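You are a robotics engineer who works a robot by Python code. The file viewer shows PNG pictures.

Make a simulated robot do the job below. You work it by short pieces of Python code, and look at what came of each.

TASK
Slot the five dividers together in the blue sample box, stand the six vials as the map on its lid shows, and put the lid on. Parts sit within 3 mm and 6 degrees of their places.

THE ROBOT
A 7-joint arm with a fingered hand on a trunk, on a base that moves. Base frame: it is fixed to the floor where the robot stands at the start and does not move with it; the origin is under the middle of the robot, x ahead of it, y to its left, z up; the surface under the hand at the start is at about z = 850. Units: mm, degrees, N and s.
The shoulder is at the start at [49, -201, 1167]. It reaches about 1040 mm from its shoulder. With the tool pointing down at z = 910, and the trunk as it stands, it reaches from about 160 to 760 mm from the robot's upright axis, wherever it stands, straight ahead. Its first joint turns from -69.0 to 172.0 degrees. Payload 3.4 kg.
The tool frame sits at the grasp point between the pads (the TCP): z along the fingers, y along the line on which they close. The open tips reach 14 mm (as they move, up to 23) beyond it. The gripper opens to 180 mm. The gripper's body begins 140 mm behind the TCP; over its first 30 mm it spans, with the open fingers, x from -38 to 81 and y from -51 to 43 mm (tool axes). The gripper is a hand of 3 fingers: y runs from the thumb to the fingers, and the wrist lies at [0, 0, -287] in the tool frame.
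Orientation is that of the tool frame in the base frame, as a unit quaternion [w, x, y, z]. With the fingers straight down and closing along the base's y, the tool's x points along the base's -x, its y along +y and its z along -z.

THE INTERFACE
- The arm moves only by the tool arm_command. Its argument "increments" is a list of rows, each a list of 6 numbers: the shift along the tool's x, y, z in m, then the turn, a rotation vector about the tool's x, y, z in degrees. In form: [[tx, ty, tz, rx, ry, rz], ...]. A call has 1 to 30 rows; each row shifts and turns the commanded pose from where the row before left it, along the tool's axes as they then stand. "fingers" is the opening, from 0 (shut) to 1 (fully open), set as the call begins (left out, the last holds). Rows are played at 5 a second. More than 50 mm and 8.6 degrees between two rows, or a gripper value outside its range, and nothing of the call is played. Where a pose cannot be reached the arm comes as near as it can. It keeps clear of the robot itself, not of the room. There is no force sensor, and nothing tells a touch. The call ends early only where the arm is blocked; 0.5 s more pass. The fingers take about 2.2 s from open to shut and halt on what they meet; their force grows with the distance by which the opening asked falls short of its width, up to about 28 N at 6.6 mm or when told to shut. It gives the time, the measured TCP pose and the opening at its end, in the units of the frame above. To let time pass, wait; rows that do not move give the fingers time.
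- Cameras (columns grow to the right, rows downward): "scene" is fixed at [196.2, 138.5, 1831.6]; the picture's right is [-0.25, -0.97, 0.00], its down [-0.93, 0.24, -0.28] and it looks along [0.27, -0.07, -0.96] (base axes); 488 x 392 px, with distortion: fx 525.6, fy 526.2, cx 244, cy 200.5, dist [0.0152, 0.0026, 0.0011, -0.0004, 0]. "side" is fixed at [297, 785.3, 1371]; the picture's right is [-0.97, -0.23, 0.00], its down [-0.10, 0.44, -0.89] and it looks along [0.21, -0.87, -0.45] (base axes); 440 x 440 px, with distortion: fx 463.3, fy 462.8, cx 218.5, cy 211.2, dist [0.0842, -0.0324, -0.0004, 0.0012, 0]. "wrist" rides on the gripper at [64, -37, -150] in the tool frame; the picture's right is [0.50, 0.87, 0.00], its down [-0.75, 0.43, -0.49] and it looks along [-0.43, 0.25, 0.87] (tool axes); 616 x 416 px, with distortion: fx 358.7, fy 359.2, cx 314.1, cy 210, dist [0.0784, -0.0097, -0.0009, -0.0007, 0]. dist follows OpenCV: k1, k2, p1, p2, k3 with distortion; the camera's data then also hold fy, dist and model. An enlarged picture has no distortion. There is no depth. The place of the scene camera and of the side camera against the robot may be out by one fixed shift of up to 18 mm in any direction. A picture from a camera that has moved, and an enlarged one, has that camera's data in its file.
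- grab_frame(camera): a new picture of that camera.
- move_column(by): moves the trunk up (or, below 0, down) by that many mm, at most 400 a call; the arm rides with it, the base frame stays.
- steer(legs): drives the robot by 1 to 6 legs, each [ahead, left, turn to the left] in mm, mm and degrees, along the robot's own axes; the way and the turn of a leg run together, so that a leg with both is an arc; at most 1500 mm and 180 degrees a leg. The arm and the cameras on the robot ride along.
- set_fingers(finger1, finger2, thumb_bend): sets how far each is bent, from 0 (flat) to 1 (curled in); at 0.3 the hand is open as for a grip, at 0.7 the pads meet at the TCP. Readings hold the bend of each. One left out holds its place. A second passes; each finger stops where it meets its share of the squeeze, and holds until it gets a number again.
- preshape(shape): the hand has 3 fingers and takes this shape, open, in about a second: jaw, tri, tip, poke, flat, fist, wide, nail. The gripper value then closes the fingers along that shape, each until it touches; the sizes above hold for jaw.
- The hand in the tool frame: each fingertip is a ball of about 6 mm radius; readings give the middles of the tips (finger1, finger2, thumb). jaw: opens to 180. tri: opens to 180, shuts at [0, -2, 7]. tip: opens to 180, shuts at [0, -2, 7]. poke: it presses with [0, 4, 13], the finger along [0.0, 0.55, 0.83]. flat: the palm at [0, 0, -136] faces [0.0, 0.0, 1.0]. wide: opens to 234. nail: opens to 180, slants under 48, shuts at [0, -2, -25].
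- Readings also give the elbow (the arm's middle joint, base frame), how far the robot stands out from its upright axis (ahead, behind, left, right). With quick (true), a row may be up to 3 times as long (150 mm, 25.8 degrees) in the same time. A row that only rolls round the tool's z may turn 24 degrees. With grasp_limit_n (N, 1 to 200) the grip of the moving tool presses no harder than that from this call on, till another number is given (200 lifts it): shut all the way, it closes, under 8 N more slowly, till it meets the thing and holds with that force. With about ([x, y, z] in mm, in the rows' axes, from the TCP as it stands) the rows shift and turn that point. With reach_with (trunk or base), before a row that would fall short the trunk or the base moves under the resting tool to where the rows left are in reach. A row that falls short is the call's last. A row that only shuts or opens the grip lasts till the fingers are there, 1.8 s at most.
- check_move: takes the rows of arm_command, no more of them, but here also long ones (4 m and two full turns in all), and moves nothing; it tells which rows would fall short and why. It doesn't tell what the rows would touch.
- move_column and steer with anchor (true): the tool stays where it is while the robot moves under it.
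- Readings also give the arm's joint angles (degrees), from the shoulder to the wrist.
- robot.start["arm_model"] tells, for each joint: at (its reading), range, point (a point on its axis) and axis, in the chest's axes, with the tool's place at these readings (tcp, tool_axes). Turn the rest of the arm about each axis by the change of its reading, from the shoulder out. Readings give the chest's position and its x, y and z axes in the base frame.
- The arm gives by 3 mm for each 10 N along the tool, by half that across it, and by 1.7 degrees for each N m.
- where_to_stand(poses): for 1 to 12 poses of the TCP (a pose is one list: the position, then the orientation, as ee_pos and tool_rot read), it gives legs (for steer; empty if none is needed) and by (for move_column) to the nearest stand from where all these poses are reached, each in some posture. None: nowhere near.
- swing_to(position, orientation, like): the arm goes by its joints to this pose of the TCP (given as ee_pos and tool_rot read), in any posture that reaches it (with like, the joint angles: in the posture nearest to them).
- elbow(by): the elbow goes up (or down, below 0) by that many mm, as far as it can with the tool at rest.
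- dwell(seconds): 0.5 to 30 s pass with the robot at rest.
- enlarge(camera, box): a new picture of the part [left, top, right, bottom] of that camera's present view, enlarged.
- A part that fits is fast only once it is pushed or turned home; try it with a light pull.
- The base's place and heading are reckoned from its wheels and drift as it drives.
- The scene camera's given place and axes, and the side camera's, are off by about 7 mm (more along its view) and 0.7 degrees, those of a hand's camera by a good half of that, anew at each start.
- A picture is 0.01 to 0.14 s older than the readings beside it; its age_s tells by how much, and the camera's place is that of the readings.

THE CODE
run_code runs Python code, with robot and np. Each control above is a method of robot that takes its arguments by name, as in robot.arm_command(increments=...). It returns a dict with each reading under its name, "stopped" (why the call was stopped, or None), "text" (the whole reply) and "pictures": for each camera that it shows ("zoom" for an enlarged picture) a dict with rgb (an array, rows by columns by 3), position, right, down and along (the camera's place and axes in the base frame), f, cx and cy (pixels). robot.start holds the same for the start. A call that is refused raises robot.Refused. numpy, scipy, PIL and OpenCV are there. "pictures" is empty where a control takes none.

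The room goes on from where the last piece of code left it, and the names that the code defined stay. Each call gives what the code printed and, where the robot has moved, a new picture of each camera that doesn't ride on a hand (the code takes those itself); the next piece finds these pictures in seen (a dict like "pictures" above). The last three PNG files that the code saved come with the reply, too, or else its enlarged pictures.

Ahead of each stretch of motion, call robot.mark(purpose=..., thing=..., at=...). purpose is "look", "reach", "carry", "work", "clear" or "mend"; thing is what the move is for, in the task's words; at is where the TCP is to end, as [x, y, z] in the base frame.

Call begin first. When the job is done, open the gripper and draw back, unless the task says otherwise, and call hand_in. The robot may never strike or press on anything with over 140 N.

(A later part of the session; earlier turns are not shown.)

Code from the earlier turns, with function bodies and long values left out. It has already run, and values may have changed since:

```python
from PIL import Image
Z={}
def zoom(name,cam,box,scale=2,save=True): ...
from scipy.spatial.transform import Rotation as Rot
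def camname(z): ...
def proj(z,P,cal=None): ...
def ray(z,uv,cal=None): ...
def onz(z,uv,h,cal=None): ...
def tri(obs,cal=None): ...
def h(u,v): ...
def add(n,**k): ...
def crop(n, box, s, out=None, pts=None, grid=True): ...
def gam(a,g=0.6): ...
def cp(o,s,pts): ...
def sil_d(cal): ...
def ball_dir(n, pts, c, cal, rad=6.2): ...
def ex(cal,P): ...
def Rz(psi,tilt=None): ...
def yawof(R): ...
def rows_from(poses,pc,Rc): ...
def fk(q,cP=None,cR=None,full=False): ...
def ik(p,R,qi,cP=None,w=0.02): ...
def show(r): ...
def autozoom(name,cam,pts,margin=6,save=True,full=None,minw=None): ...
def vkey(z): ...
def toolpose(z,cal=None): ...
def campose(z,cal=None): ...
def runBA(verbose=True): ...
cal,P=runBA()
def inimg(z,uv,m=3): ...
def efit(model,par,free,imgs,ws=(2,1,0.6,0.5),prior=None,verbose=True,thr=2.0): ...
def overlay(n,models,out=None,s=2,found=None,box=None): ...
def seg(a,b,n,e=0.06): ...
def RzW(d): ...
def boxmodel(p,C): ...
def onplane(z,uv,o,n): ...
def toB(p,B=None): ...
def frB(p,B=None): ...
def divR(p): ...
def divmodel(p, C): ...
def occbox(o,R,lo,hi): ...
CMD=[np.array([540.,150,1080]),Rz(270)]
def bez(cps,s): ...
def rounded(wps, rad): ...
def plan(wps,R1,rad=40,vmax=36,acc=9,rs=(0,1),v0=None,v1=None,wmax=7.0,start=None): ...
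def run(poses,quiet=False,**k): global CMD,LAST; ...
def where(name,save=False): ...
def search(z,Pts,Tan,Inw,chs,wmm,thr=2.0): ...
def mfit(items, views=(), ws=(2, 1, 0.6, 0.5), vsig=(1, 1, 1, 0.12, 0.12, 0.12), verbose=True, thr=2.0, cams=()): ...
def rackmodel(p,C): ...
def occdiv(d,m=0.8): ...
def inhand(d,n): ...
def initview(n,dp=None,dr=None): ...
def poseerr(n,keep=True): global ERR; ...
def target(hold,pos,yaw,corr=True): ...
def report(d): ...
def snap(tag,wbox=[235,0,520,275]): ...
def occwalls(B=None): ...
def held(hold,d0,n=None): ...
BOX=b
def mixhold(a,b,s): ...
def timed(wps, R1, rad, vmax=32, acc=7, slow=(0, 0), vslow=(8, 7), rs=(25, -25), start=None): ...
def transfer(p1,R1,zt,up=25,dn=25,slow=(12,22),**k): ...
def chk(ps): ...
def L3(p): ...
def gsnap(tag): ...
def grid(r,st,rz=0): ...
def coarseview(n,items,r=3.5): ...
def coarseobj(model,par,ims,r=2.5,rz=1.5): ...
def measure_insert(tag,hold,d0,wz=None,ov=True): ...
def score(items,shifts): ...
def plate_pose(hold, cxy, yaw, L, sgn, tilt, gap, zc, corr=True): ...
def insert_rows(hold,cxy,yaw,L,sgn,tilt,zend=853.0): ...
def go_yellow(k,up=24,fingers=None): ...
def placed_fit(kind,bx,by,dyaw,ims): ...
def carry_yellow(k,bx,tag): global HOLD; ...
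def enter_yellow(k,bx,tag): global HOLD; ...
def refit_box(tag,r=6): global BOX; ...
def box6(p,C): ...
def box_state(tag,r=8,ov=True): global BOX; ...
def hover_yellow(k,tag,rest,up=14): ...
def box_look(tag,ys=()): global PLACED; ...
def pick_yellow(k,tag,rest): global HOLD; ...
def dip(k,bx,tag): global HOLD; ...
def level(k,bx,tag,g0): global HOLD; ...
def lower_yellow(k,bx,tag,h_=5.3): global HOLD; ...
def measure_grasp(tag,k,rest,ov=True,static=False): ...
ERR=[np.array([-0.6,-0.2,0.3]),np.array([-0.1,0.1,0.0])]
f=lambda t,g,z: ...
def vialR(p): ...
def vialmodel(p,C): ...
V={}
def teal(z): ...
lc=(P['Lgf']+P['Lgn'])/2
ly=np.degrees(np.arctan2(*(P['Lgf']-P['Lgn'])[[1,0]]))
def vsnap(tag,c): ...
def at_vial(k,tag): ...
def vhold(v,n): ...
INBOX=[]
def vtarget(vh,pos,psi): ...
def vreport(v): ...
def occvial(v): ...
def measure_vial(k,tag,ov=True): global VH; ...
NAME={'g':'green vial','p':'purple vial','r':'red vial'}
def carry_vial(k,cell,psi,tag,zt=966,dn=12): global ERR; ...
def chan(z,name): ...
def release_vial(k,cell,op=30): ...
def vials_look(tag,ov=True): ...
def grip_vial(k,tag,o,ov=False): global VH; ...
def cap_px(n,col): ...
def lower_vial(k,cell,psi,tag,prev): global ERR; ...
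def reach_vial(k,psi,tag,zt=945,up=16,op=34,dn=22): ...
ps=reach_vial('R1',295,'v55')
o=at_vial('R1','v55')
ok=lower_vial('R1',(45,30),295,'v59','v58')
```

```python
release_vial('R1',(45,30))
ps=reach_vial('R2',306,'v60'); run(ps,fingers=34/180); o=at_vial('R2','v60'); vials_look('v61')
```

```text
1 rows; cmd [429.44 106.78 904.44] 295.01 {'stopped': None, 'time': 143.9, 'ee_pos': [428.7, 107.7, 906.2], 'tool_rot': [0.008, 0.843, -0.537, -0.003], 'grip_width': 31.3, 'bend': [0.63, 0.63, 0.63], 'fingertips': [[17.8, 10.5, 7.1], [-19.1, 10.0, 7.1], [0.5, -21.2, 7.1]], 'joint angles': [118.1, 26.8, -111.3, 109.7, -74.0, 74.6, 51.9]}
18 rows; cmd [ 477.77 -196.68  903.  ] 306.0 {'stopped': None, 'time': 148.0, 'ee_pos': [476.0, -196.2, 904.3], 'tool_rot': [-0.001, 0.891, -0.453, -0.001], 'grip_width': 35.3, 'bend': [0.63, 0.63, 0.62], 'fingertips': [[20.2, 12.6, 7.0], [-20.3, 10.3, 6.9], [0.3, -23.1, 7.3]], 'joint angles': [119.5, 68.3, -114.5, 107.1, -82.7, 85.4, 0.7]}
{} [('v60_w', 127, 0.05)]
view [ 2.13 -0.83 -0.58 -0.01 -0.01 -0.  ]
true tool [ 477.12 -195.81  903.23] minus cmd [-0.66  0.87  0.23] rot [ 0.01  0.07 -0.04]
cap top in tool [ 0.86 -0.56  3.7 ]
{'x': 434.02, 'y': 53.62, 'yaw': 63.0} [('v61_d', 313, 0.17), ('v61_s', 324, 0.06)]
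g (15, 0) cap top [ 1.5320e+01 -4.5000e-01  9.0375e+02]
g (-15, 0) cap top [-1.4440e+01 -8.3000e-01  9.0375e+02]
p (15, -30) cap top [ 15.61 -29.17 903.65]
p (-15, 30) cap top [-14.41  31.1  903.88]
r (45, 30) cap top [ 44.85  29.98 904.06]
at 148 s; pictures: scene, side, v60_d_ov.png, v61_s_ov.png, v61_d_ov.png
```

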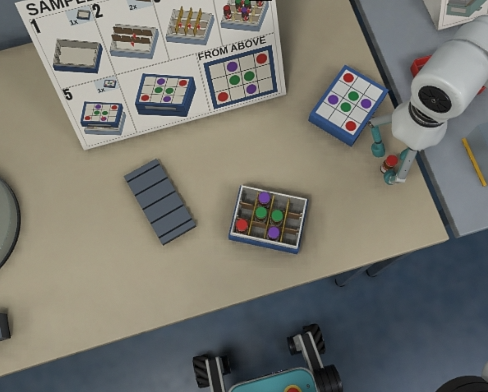

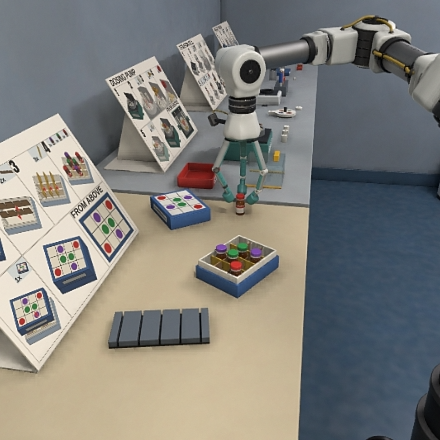

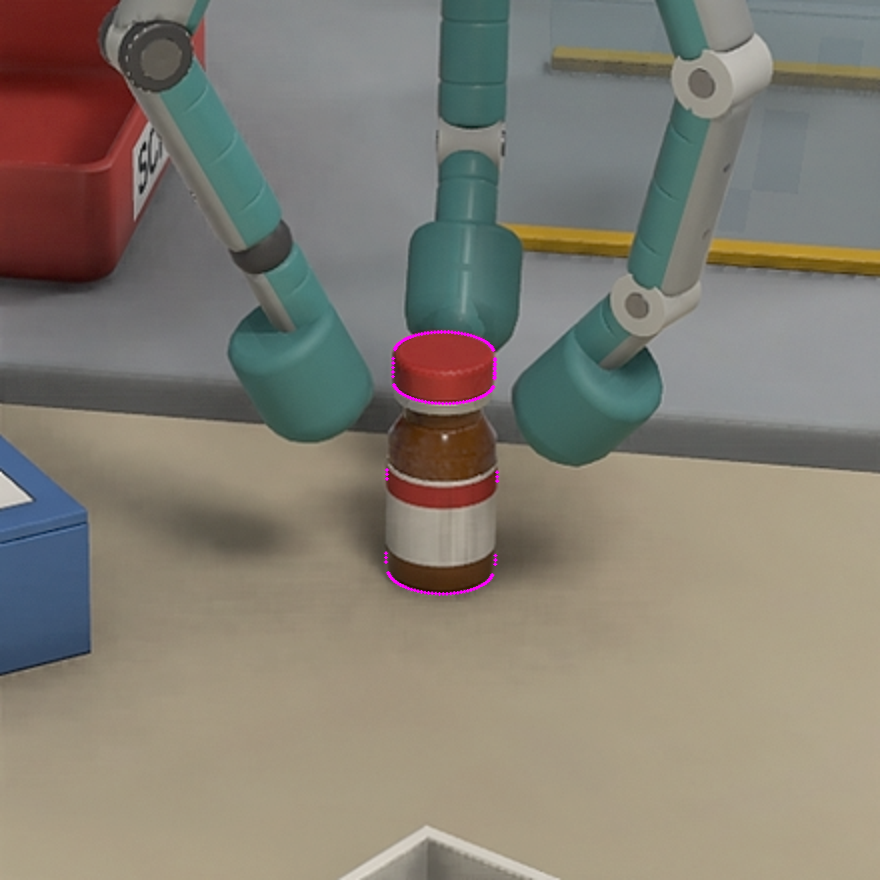

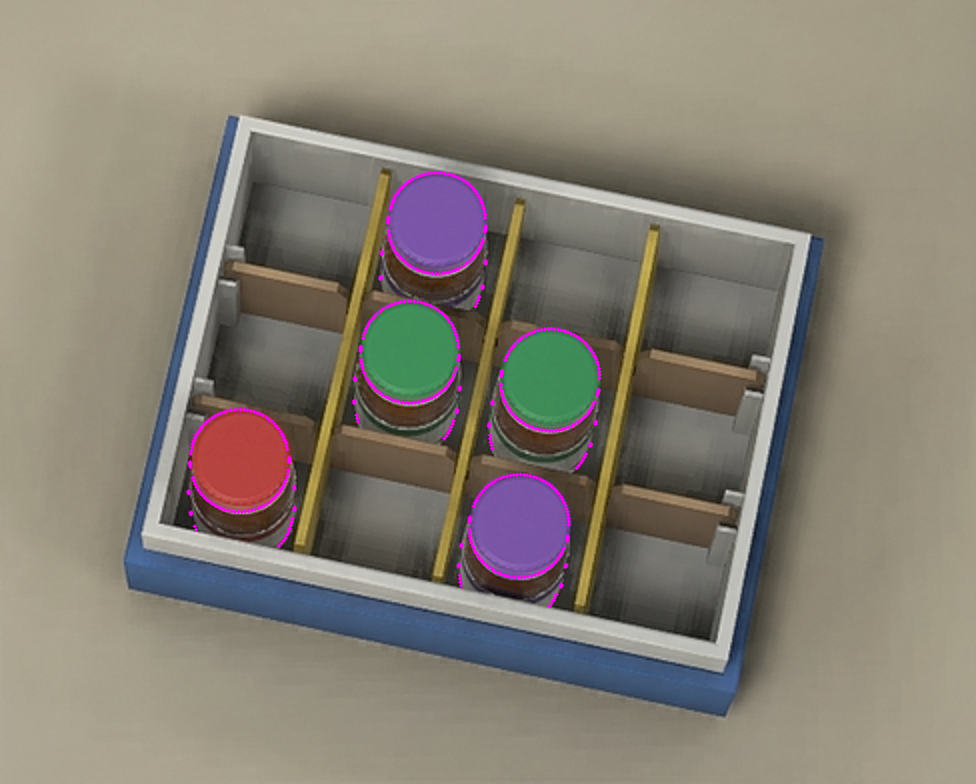

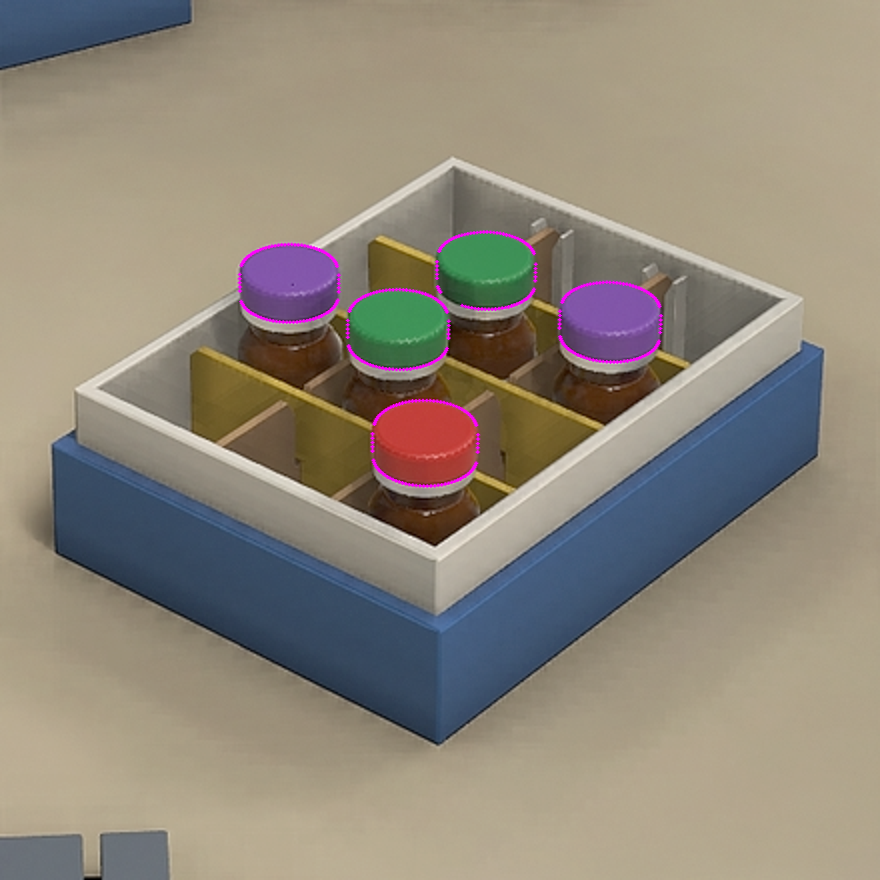

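```python
zoom('lid4_w','wrist',[0,0,616,416],save=False); zoom('lid4_s','scene',[300,58,400,152],save=False); zoom('lid4_d','side',[142,172,218,248],save=False)
grip_vial('R2','v62',o)
carry_vial('R2',(-45,-30),306,'v63',zt=966,dn=10);
```

```text
1 rows; cmd [ 477.77 -196.68  902.8 ] 306.0 {'stopped': None, 'time': 149.5, 'ee_pos': [476.4, -196.0, 903.2], 'tool_rot': [-0.001, 0.891, -0.453, -0.001], 'grip_width': 18.9, 'bend': [0.67, 0.67, 0.66], 'fingertips': [[12.1, 7.8, 7.1], [-11.6, 7.2, 7.0], [-0.4, -13.9, 6.3]], 'joint angles': [119.5, 68.4, -114.5, 107.0, -82.7, 85.4, 0.6]}
{'x': 477.43, 'y': -195.79, 'z': 900.95, 'ax': -0.19, 'ay': -1.38} [('v62_w', 85, 0.08), ('v62_d', 70, 0.1), ('v62_s', 73, 0.07)]
in hand: cap top [ 0.17 -0.27  2.08] axis lean (tool x,y) deg [-1.02  1.05]
13 rows; cmd [ 4.3986e+02 -3.2000e-01  9.4559e+02] 305.99 {'stopped': None, 'time': 152.6, 'ee_pos': [438.4, 0.6, 946.7], 'tool_rot': [0.003, 0.891, -0.455, -0.014], 'grip_width': 19.0, 'bend': [0.67, 0.67, 0.66], 'fingertips': [[12.0, 7.4, 7.5], [-11.6, 7.0, 5.4], [-0.7, -15.6, 7.2]], 'joint angles': [121.5, 44.4, -110.7, 113.2, -72.8, 81.6, 28.1]}
{'x': 434.04, 'y': 53.62, 'yaw': 63.0} [('v63_d', 301, 0.18), ('v63_s', 295, 0.06)]
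{} [('v63_w', 164, 0.04)]
view [ 0.29 -0.86 -1.29  0.13  0.29  0.01]
true tool [4.3947e+02 4.9000e-01 9.4525e+02] minus cmd [-0.39  0.81 -0.33] rot [ 0.31  0.45 -0.04]
predicted
box frame: cap top [-44.73 -29.16 943.16] foot [-44.63 -28.76 893.67] tilt 0.47
{'x': 440.83, 'y': 0.48, 'z': 943.94, 'ax': 0.6, 'ay': 2.48} [('v63_w', 70, 0.04), ('v63_d', 70, 0.09), ('v63_s', 30, 0.43)]
box frame: cap top [-44.27 -30.16 943.94] foot [-44.78 -28.02 894.48] tilt 2.55
in hand: cap top [ 0.84 -1.12  1.28] axis lean (tool x,y) deg [ 0.47 -0.49]
at 153 s; pictures: scene, side, v63_w_ov.png, v63_d_ov.png
```

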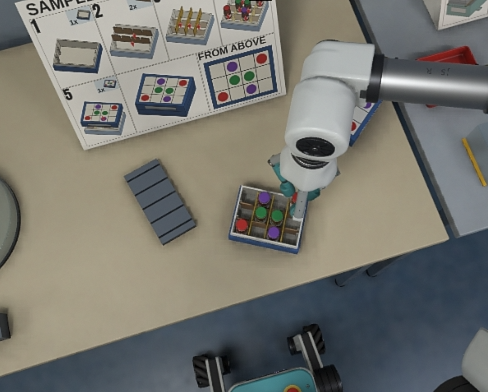

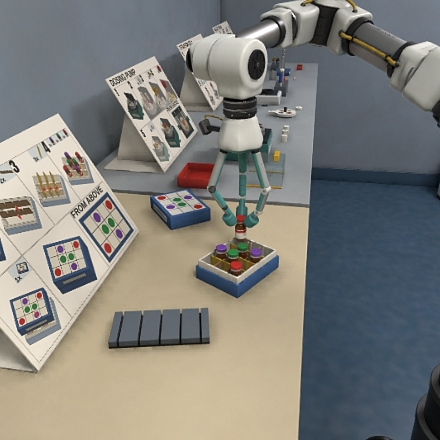

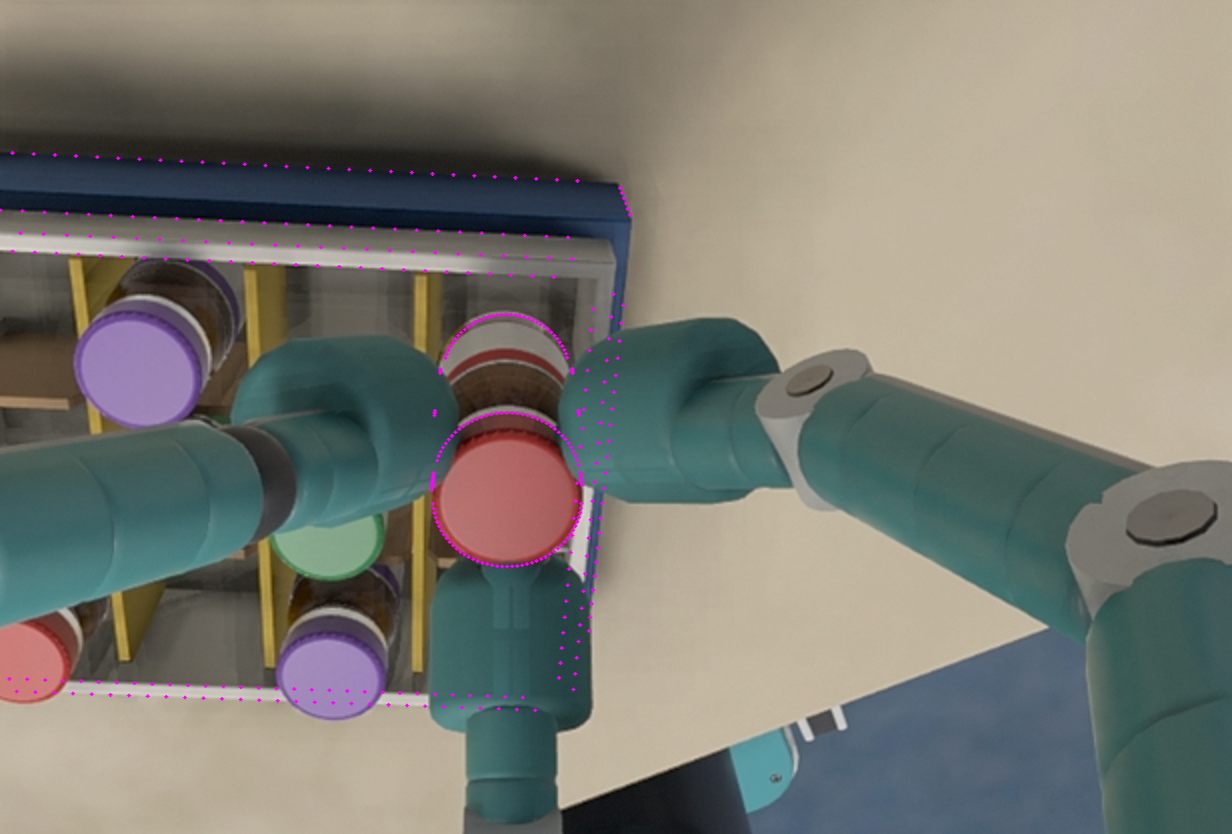

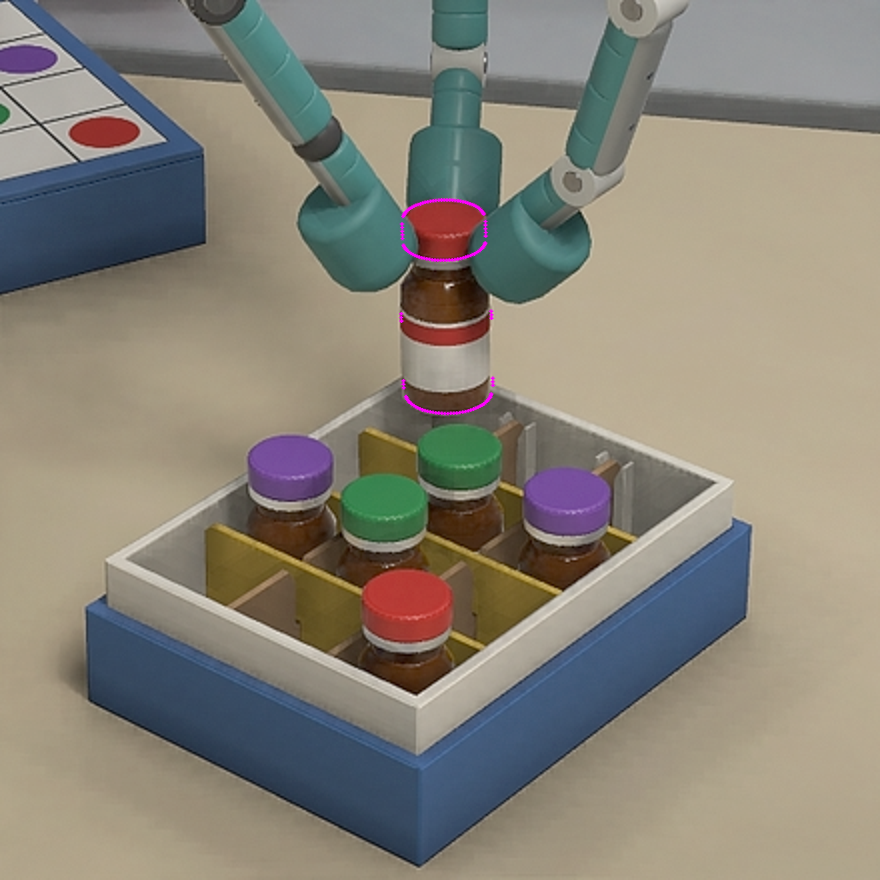

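```python
ERR[0]=ERR[0]+np.array([0,0,0.9])
ok=lower_vial('R2',(-45,-30),306,'v64','v63'); print(ok)
```

```text
8 rows; cmd [ 4.3916e+02 -7.4000e-01  9.0433e+02] 306.04 {'stopped': None, 'time': 154.5, 'ee_pos': [438.8, -1.6, 905.6], 'tool_rot': [-0.003, 0.89, -0.455, 0.008], 'grip_width': 18.8, 'bend': [0.67, 0.67, 0.66], 'fingertips': [[12.0, 7.4, 7.5], [-11.5, 6.1, 7.4], [-0.7, -15.6, 7.2]], 'joint angles': [119.5, 44.3, -113.5, 116.1, -78.6, 76.9, 31.3]}
{'x': 434.04, 'y': 53.63, 'yaw': 62.99} [('v64_d', 272, 0.17), ('v64_s', 281, 0.06)]
true tool [ 4.3811e+02 -8.6000e-01  9.0393e+02] minus cmd [-1.05 -0.12 -0.39] rot [ 0.4   0.31 -0.14]
box frame: cap top [-46.07 -29.64 902.68] foot [-45.95 -29.72 853.18] tilt 0.17
cap in wrist picture (array([253.10283019, 246.36509434]), 4240) (array([253.37757009, 247.5661215 ]), 4280)
True
at 155 s; pictures: scene, side, v64_w_ov.png, v64_d_ov.png
```

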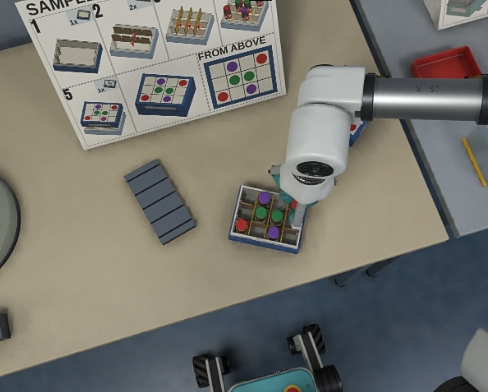

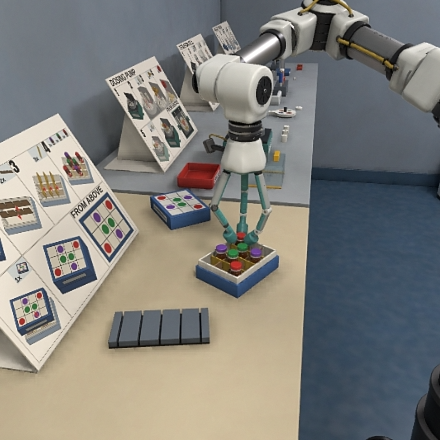

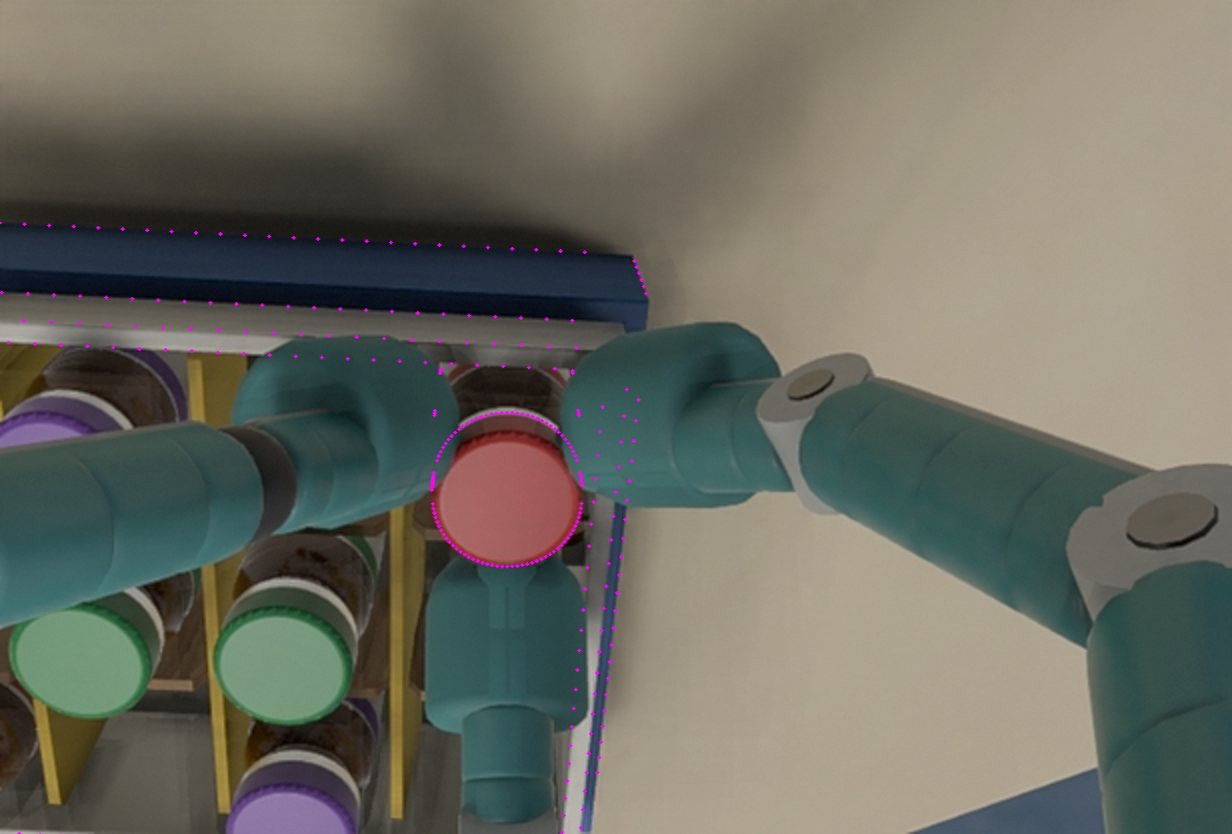

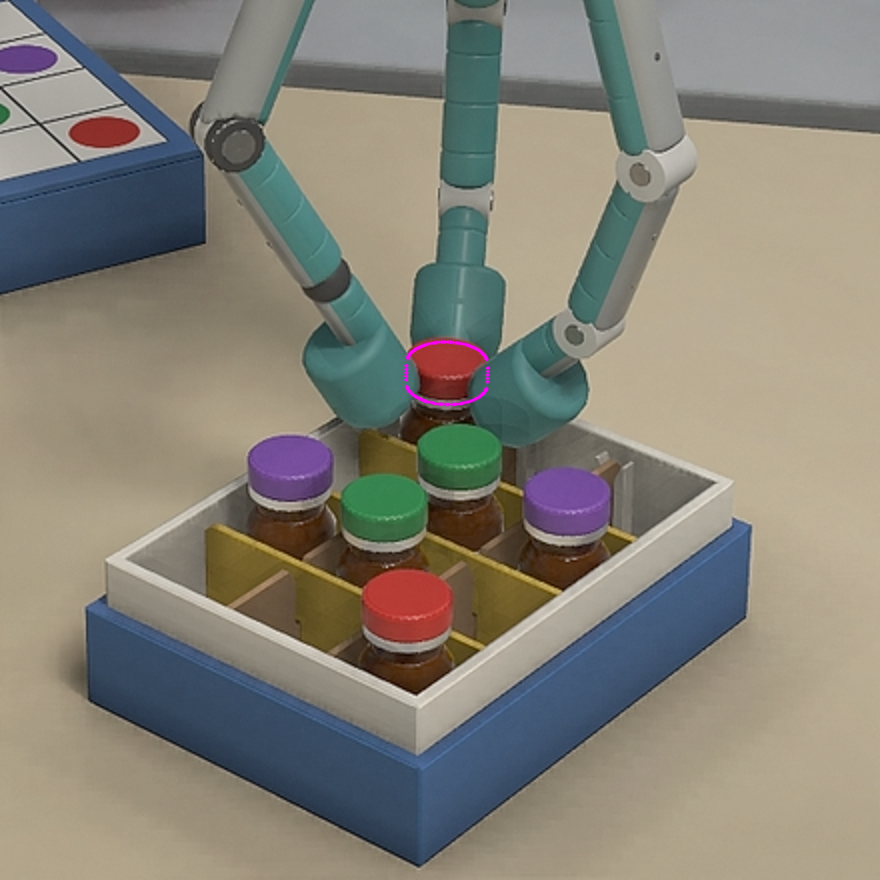

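```python
for n in ['lid4_s','lid4_d','lid4_w']:
    im=Image.fromarray(gam(Z[n]['rgb'],0.8)); im.resize((im.width*2,im.height*2),Image.BICUBIC).save(n+'.png')
print(ly,lc,P['Lgf'],P['Lgn'])
```

```text
-48.96795307978314 [ 621.17879863 -162.29200441  881.7237421 ] [ 630.72349462 -173.25952573  881.72305212] [ 611.63410264 -151.32448309  881.72443208]
at 155 s; pictures: lid4_s.png, lid4_d.png, lid4_w.png
```

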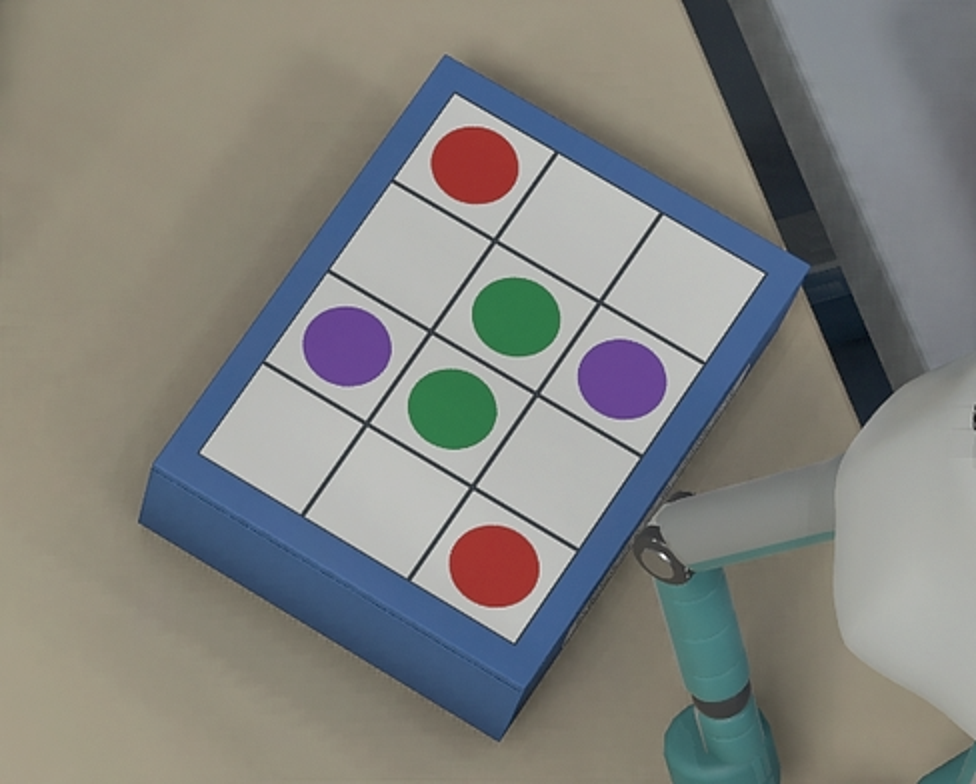

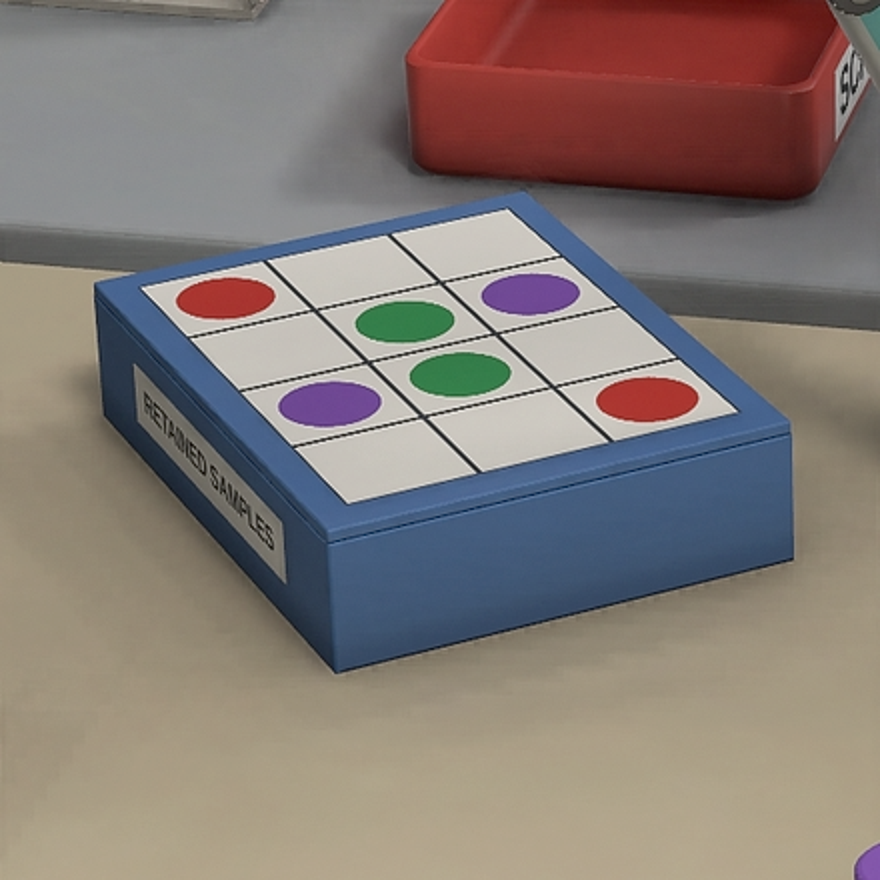

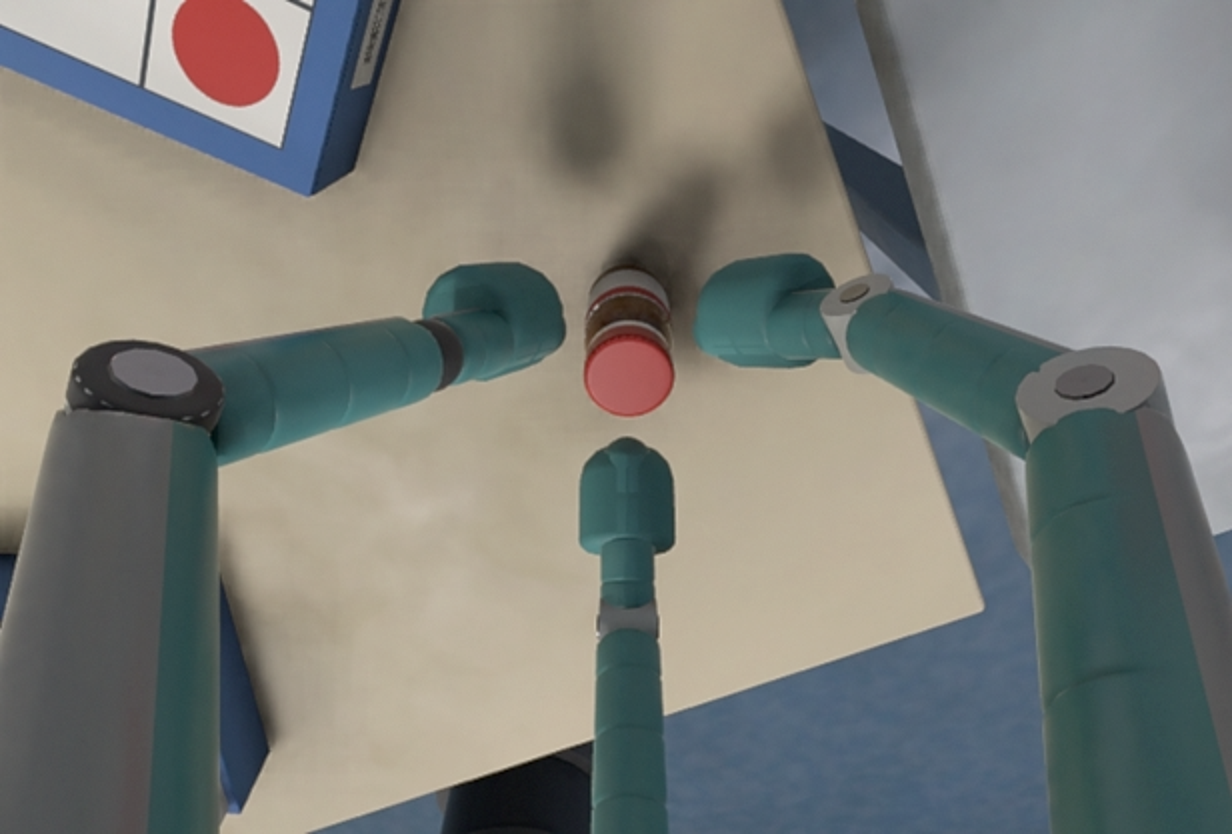

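```python
def lidR(p): return RzW(p['yaw'])@Rot.from_euler('xy',[p['roll'],p['pitch']],degrees=True).as_matrix()
def lidmodel(p,C):
    R=lidR(p); o=np.array([p['x'],p['y'],p['z']]); Cl=None if C is None else R.T@(C-o)
    Ps=[];Ts=[];Is=[];ch=[];vi=[]
    def put(a,b,n,inw,c,v,e=0.05):
        q,t=seg(a,b,n,e); Ps.append(q);Ts.append(t);Is.append(np.tile(np.array(inw,float),(n,1)));ch.extend([c]*n);vi.extend([bool(v)]*n)
    L,W,H=p['L'],p['W'],p['H']; sq=[(1,1),(-1,1),(-1,-1),(1,-1)]; nm=[(0,1,0),(-1,0,0),(0,-1,0),(1,0,0)]
    fr=[Cl is not None and (Cl@np.array(nm[i])>(W if i%2==0 else L)) for i in range(4)]
    for i in range(4):
        (a,b),(c,d)=sq[i],sq[(i+1)%4]; n=np.array(nm[i],float); N=32 if i%2==0 else 24
        put((a*L,b*W,0),(c*L,d*W,0),N,-n,'blue',not fr[i])
        put((a*L,b*W,-H),(c*L,d*W,-H),N,(0,0,1),'blue',fr[i] and p.get('bottom',True))
        put((a*p['mL'],b*p['mW'],p['mz']),(c*p['mL'],d*p['mW'],p['mz']),N,-n,'L',True)
        put((a*L,b*W,-H),(a*L,b*W,0),8,(-a,-b,0),'blue',fr[i]!=fr[i-1],0.12)
    th=np.radians(np.arange(0,360,20.)); n=np.c_[np.cos(th),np.sin(th),0*th]; t=np.c_[-np.sin(th),np.cos(th),0*th]
    for cx,cy in[(.5,0),(-.5,0),(-.5,1),(.5,-1),(1.5,1),(-1.5,-1)]:
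        Ps.append(np.array([cx*p['px'],cy*p['py'],p['mz']])+n*p['r']);Ts.append(t);Is.append(-n);ch.extend(['-L']*len(t));vi.extend([True]*len(t))
    Pw=np.vstack(Ps)@R.T+o; vis=np.array(vi)
    if C is not None:
        for oc in p.get('occ',[]): vis&=~oc(Pw,C)
    return Pw,np.vstack(Ts)@R.T,np.vstack(Is)@R.T,ch,vis
LID=dict(x=lc[0],y=lc[1],z=881.9,yaw=ly+360,roll=0.,pitch=0.,L=65.6,W=50.6,H=32.,mL=58.,mW=43.4,mz=0.1,px=29.05,py=29.05,r=9.7)
ims=['lid2_s','lid2_d','lid4_s','lid4_d']
LID,=mfit([(lidmodel,LID,['x','y','z','yaw','L','W','H','mL','mW','px','py','r'],ims,None)],ws=(2,1.2,0.7,0.5))
l2,=mfit([(lidmodel,LID,['x','y','z','yaw','roll','pitch'],ims,None)],ws=(0.7,0.5))
overlay('lid4_s',[(lidmodel,LID)]); overlay('lid4_d',[(lidmodel,LID)])
```

```text
{'x': 621.15, 'y': -162.16, 'z': 881.69, 'yaw': 311.04, 'L': 65.89, 'W': 50.81, 'H': 32.22, 'mL': 57.54, 'mW': 42.98, 'px': 29.07, 'py': 29.07, 'r': 10.43} [('lid2_s', 338, 0.05), ('lid2_d', 348, 0.05), ('lid4_s', 334, 0.05), ('lid4_d', 348, 0.05)]
{'x': 621.15, 'y': -162.17, 'z': 881.68, 'yaw': 311.05, 'roll': 0.05, 'pitch': 0.06} [('lid2_s', 337, 0.06), ('lid2_d', 348, 0.04), ('lid4_s', 333, 0.05), ('lid4_d', 348, 0.04)]
at 155 s; pictures: lid4_s_ov.png, lid4_d_ov.png
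```

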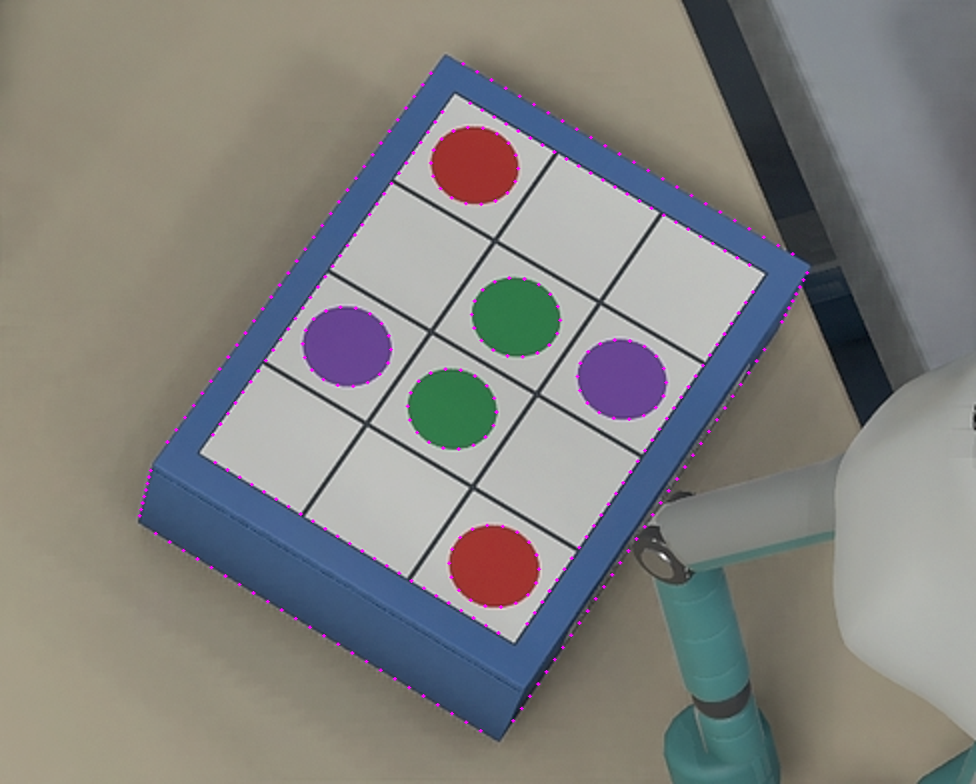

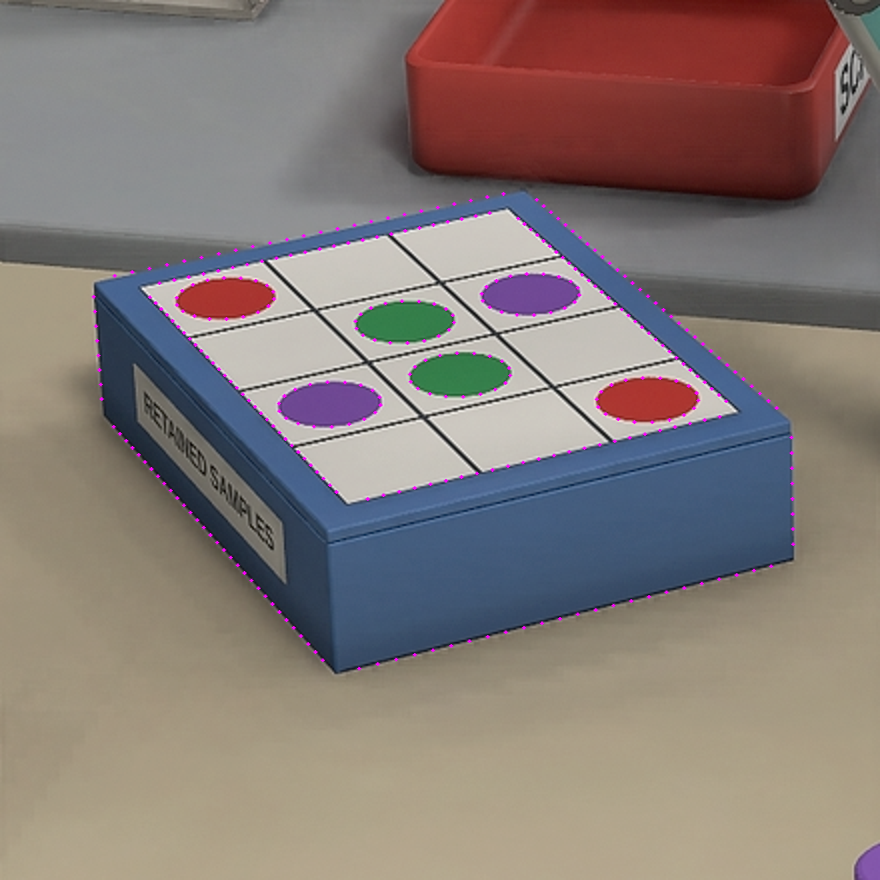

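```python
print([ (j['range'],j['at']) for j in robot.start['arm_model']['joints']] if 'joints' in robot.start['arm_model'] else robot.start['arm_model'])
def long_rows(seq):
    return rows_from(seq,*CMD)
c=np.array([LID['x'],LID['y'],886.]); b=np.array([BOX['x'],BOX['y'],912.])
for a0,mid in[(401.04,367),(221.04,277)]:
    seq=[(CMD[0]+[0,0,35],CMD[1]),(c+[0,0,50],Rz(a0)),(c,Rz(a0)),(c+[0,0,70],Rz(a0)),((c+b)/2+[0,0,60],Rz(mid)),(b+[0,0,45],Rz(333)),(b,Rz(333))]
    try: print(a0,robot.check_move(increments=long_rows(seq))['text'])
    except Exception as e: print(a0,repr(e))
zoom('b5','scene',[65,62,205,150]); zoom('b5d','side',[0,225,110,345]);
```

```text
{'at': [-8.47, 147.07, 32.2, 105.35, -35.68, 81.85, 125.59], 'range': [[-66.0, 170.0], [-23.0, 147.0], [-147.0, 147.0], [2.0, 144.0], [-164.0, 164.0], [-115.0, 115.0], [-172.0, 172.0]], 'point': [[17.0, -121.5, 0.9], [16.9, -196.4, 1.1], [31.0, -258.8, 97.3], [91.9, -390.0, 326.7], [195.8, -337.6, 346.6], [354.6, -144.8, 327.0], [360.1, -145.1, 272.3]], 'axis': [[-0.0004, -1.0, 0.0039], [-0.9895, 0.0009, 0.1448], [0.1214, -0.5404, 0.8326], [-0.4604, 0.7125, 0.5295], [0.8159, 0.5747, -0.064], [-0.578, 0.8136, -0.0633], [0.1002, -0.0062, -0.995]], 'slides': [False, False, False, False, False, False, False], 'tcp': [383.3, -146.6, 41.2], 'tool_axes': [[-0.995, 0.0007, -0.1002], [0.0013, 1.0, -0.0061], [0.1002, -0.0062, -0.995]]}
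401.04 every row is in reach
fingertips at the last pose, as now bent (base frame): [[441.0, 42.0, 906.0], [420.0, 54.0, 906.0], [441.0, 67.0, 907.0]]
221.04 every row is in reach
fingertips at the last pose, as now bent (base frame): [[441.0, 42.0, 906.0], [420.0, 54.0, 906.0], [441.0, 67.0, 907.0]]
at 155 s; pictures: scene, side, b5.png, b5d.png
```

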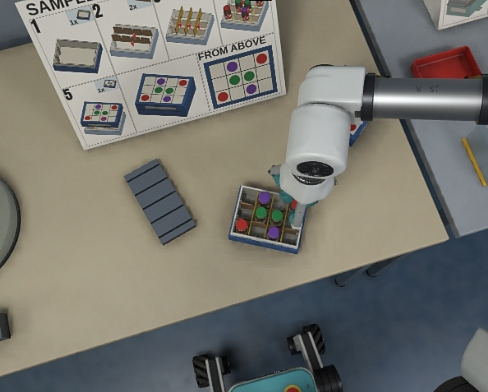

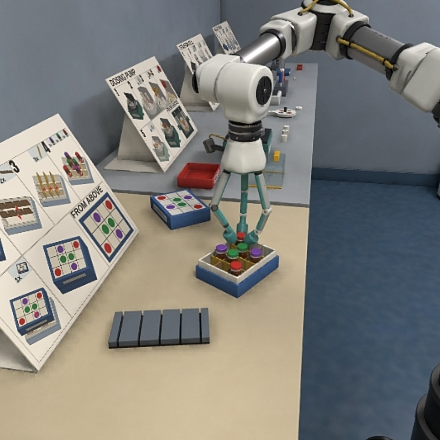

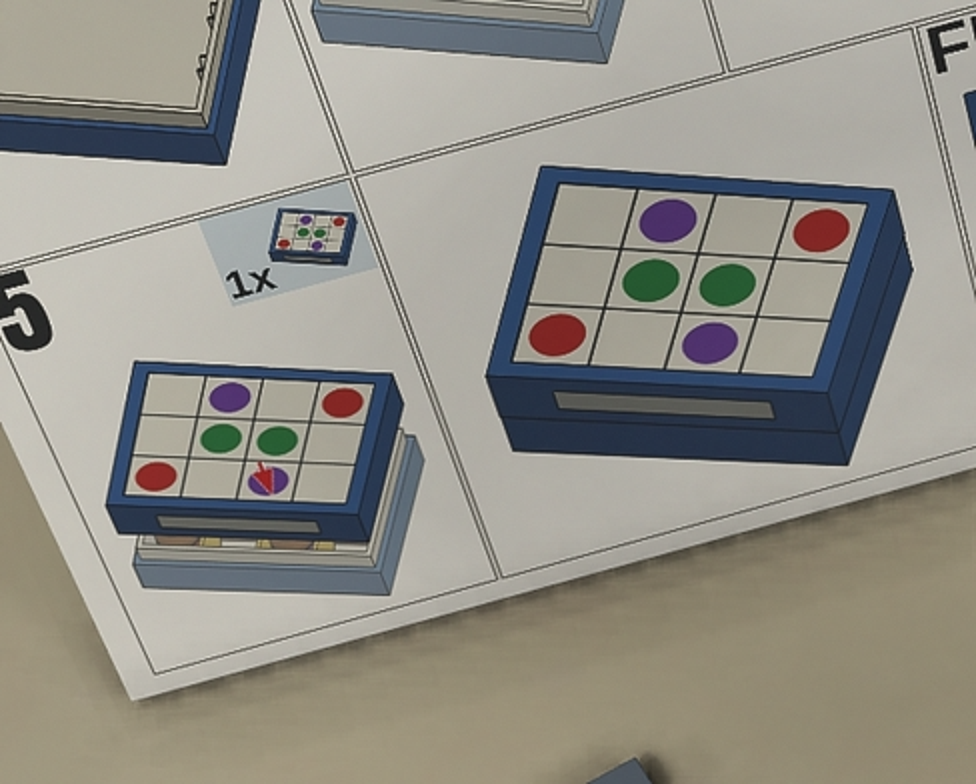

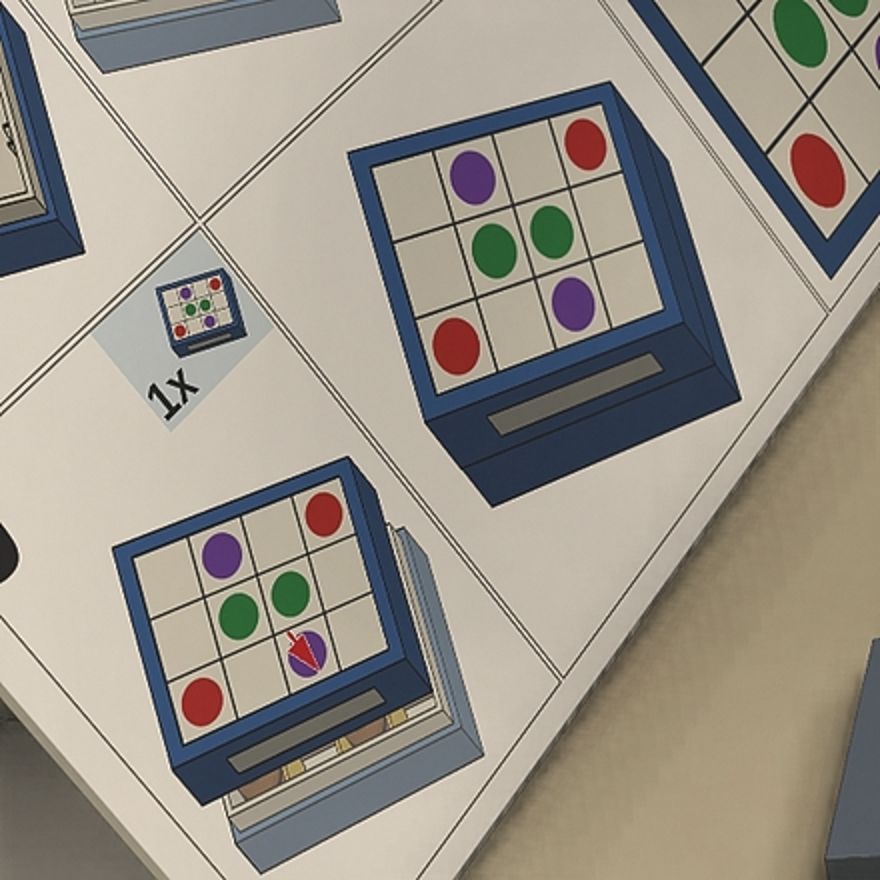

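```python
k='R2'; cell=(-45,-30)
up=CMD[0]+[0,0,36]
robot.mark(purpose='clear',thing=NAME['r'],at=L3(up))
ps=[(CMD[0].copy(),CMD[1])]+timed([CMD[0]+[0,0,18],up],CMD[1],[(1,1)],vmax=16,acc=7,slow=(10,0),vslow=(7,7),rs=(0,0))
run(ps,fingers=30/180)
c=frB([cell[0],cell[1],903.4]); v=dict(V[k]); v.update(x=c[0],y=c[1],z=c[2],ax=0,ay=0,cell=cell); INBOX.append(v)
vials_look('v65')
```

```text
6 rows; cmd [ 4.3916e+02 -7.4000e-01  9.4033e+02] 306.04 {'stopped': None, 'time': 157.0, 'ee_pos': [439.0, 0.3, 942.3], 'tool_rot': [-0.003, 0.89, -0.455, 0.008], 'grip_width': 31.8, 'bend': [0.63, 0.64, 0.63], 'fingertips': [[19.5, 11.3, 7.5], [-18.3, 9.3, 6.8], [0.1, -20.9, 6.0]], 'joint angles': [122.0, 44.5, -111.1, 115.4, -75.3, 80.2, 30.3]}
{'x': 434.0, 'y': 53.63, 'yaw': 62.99} [('v65_d', 300, 0.16), ('v65_s', 297, 0.07)]
g (15, 0) cap top [ 1.5550e+01 -2.6000e-01  9.0396e+02]
g (-15, 0) cap top [-1.4140e+01 -8.0000e-01  9.0388e+02]
p (15, -30) cap top [ 15.89 -28.91 903.89]
p (-15, 30) cap top [-14.4   31.05 903.85]
r (45, 30) cap top [ 44.99  30.03 904.16]
r (-45, -30) cap top [-45.68 -31.07 903.27]
at 157 s; pictures: scene, side, v65_s_ov.png, v65_d_ov.png
```

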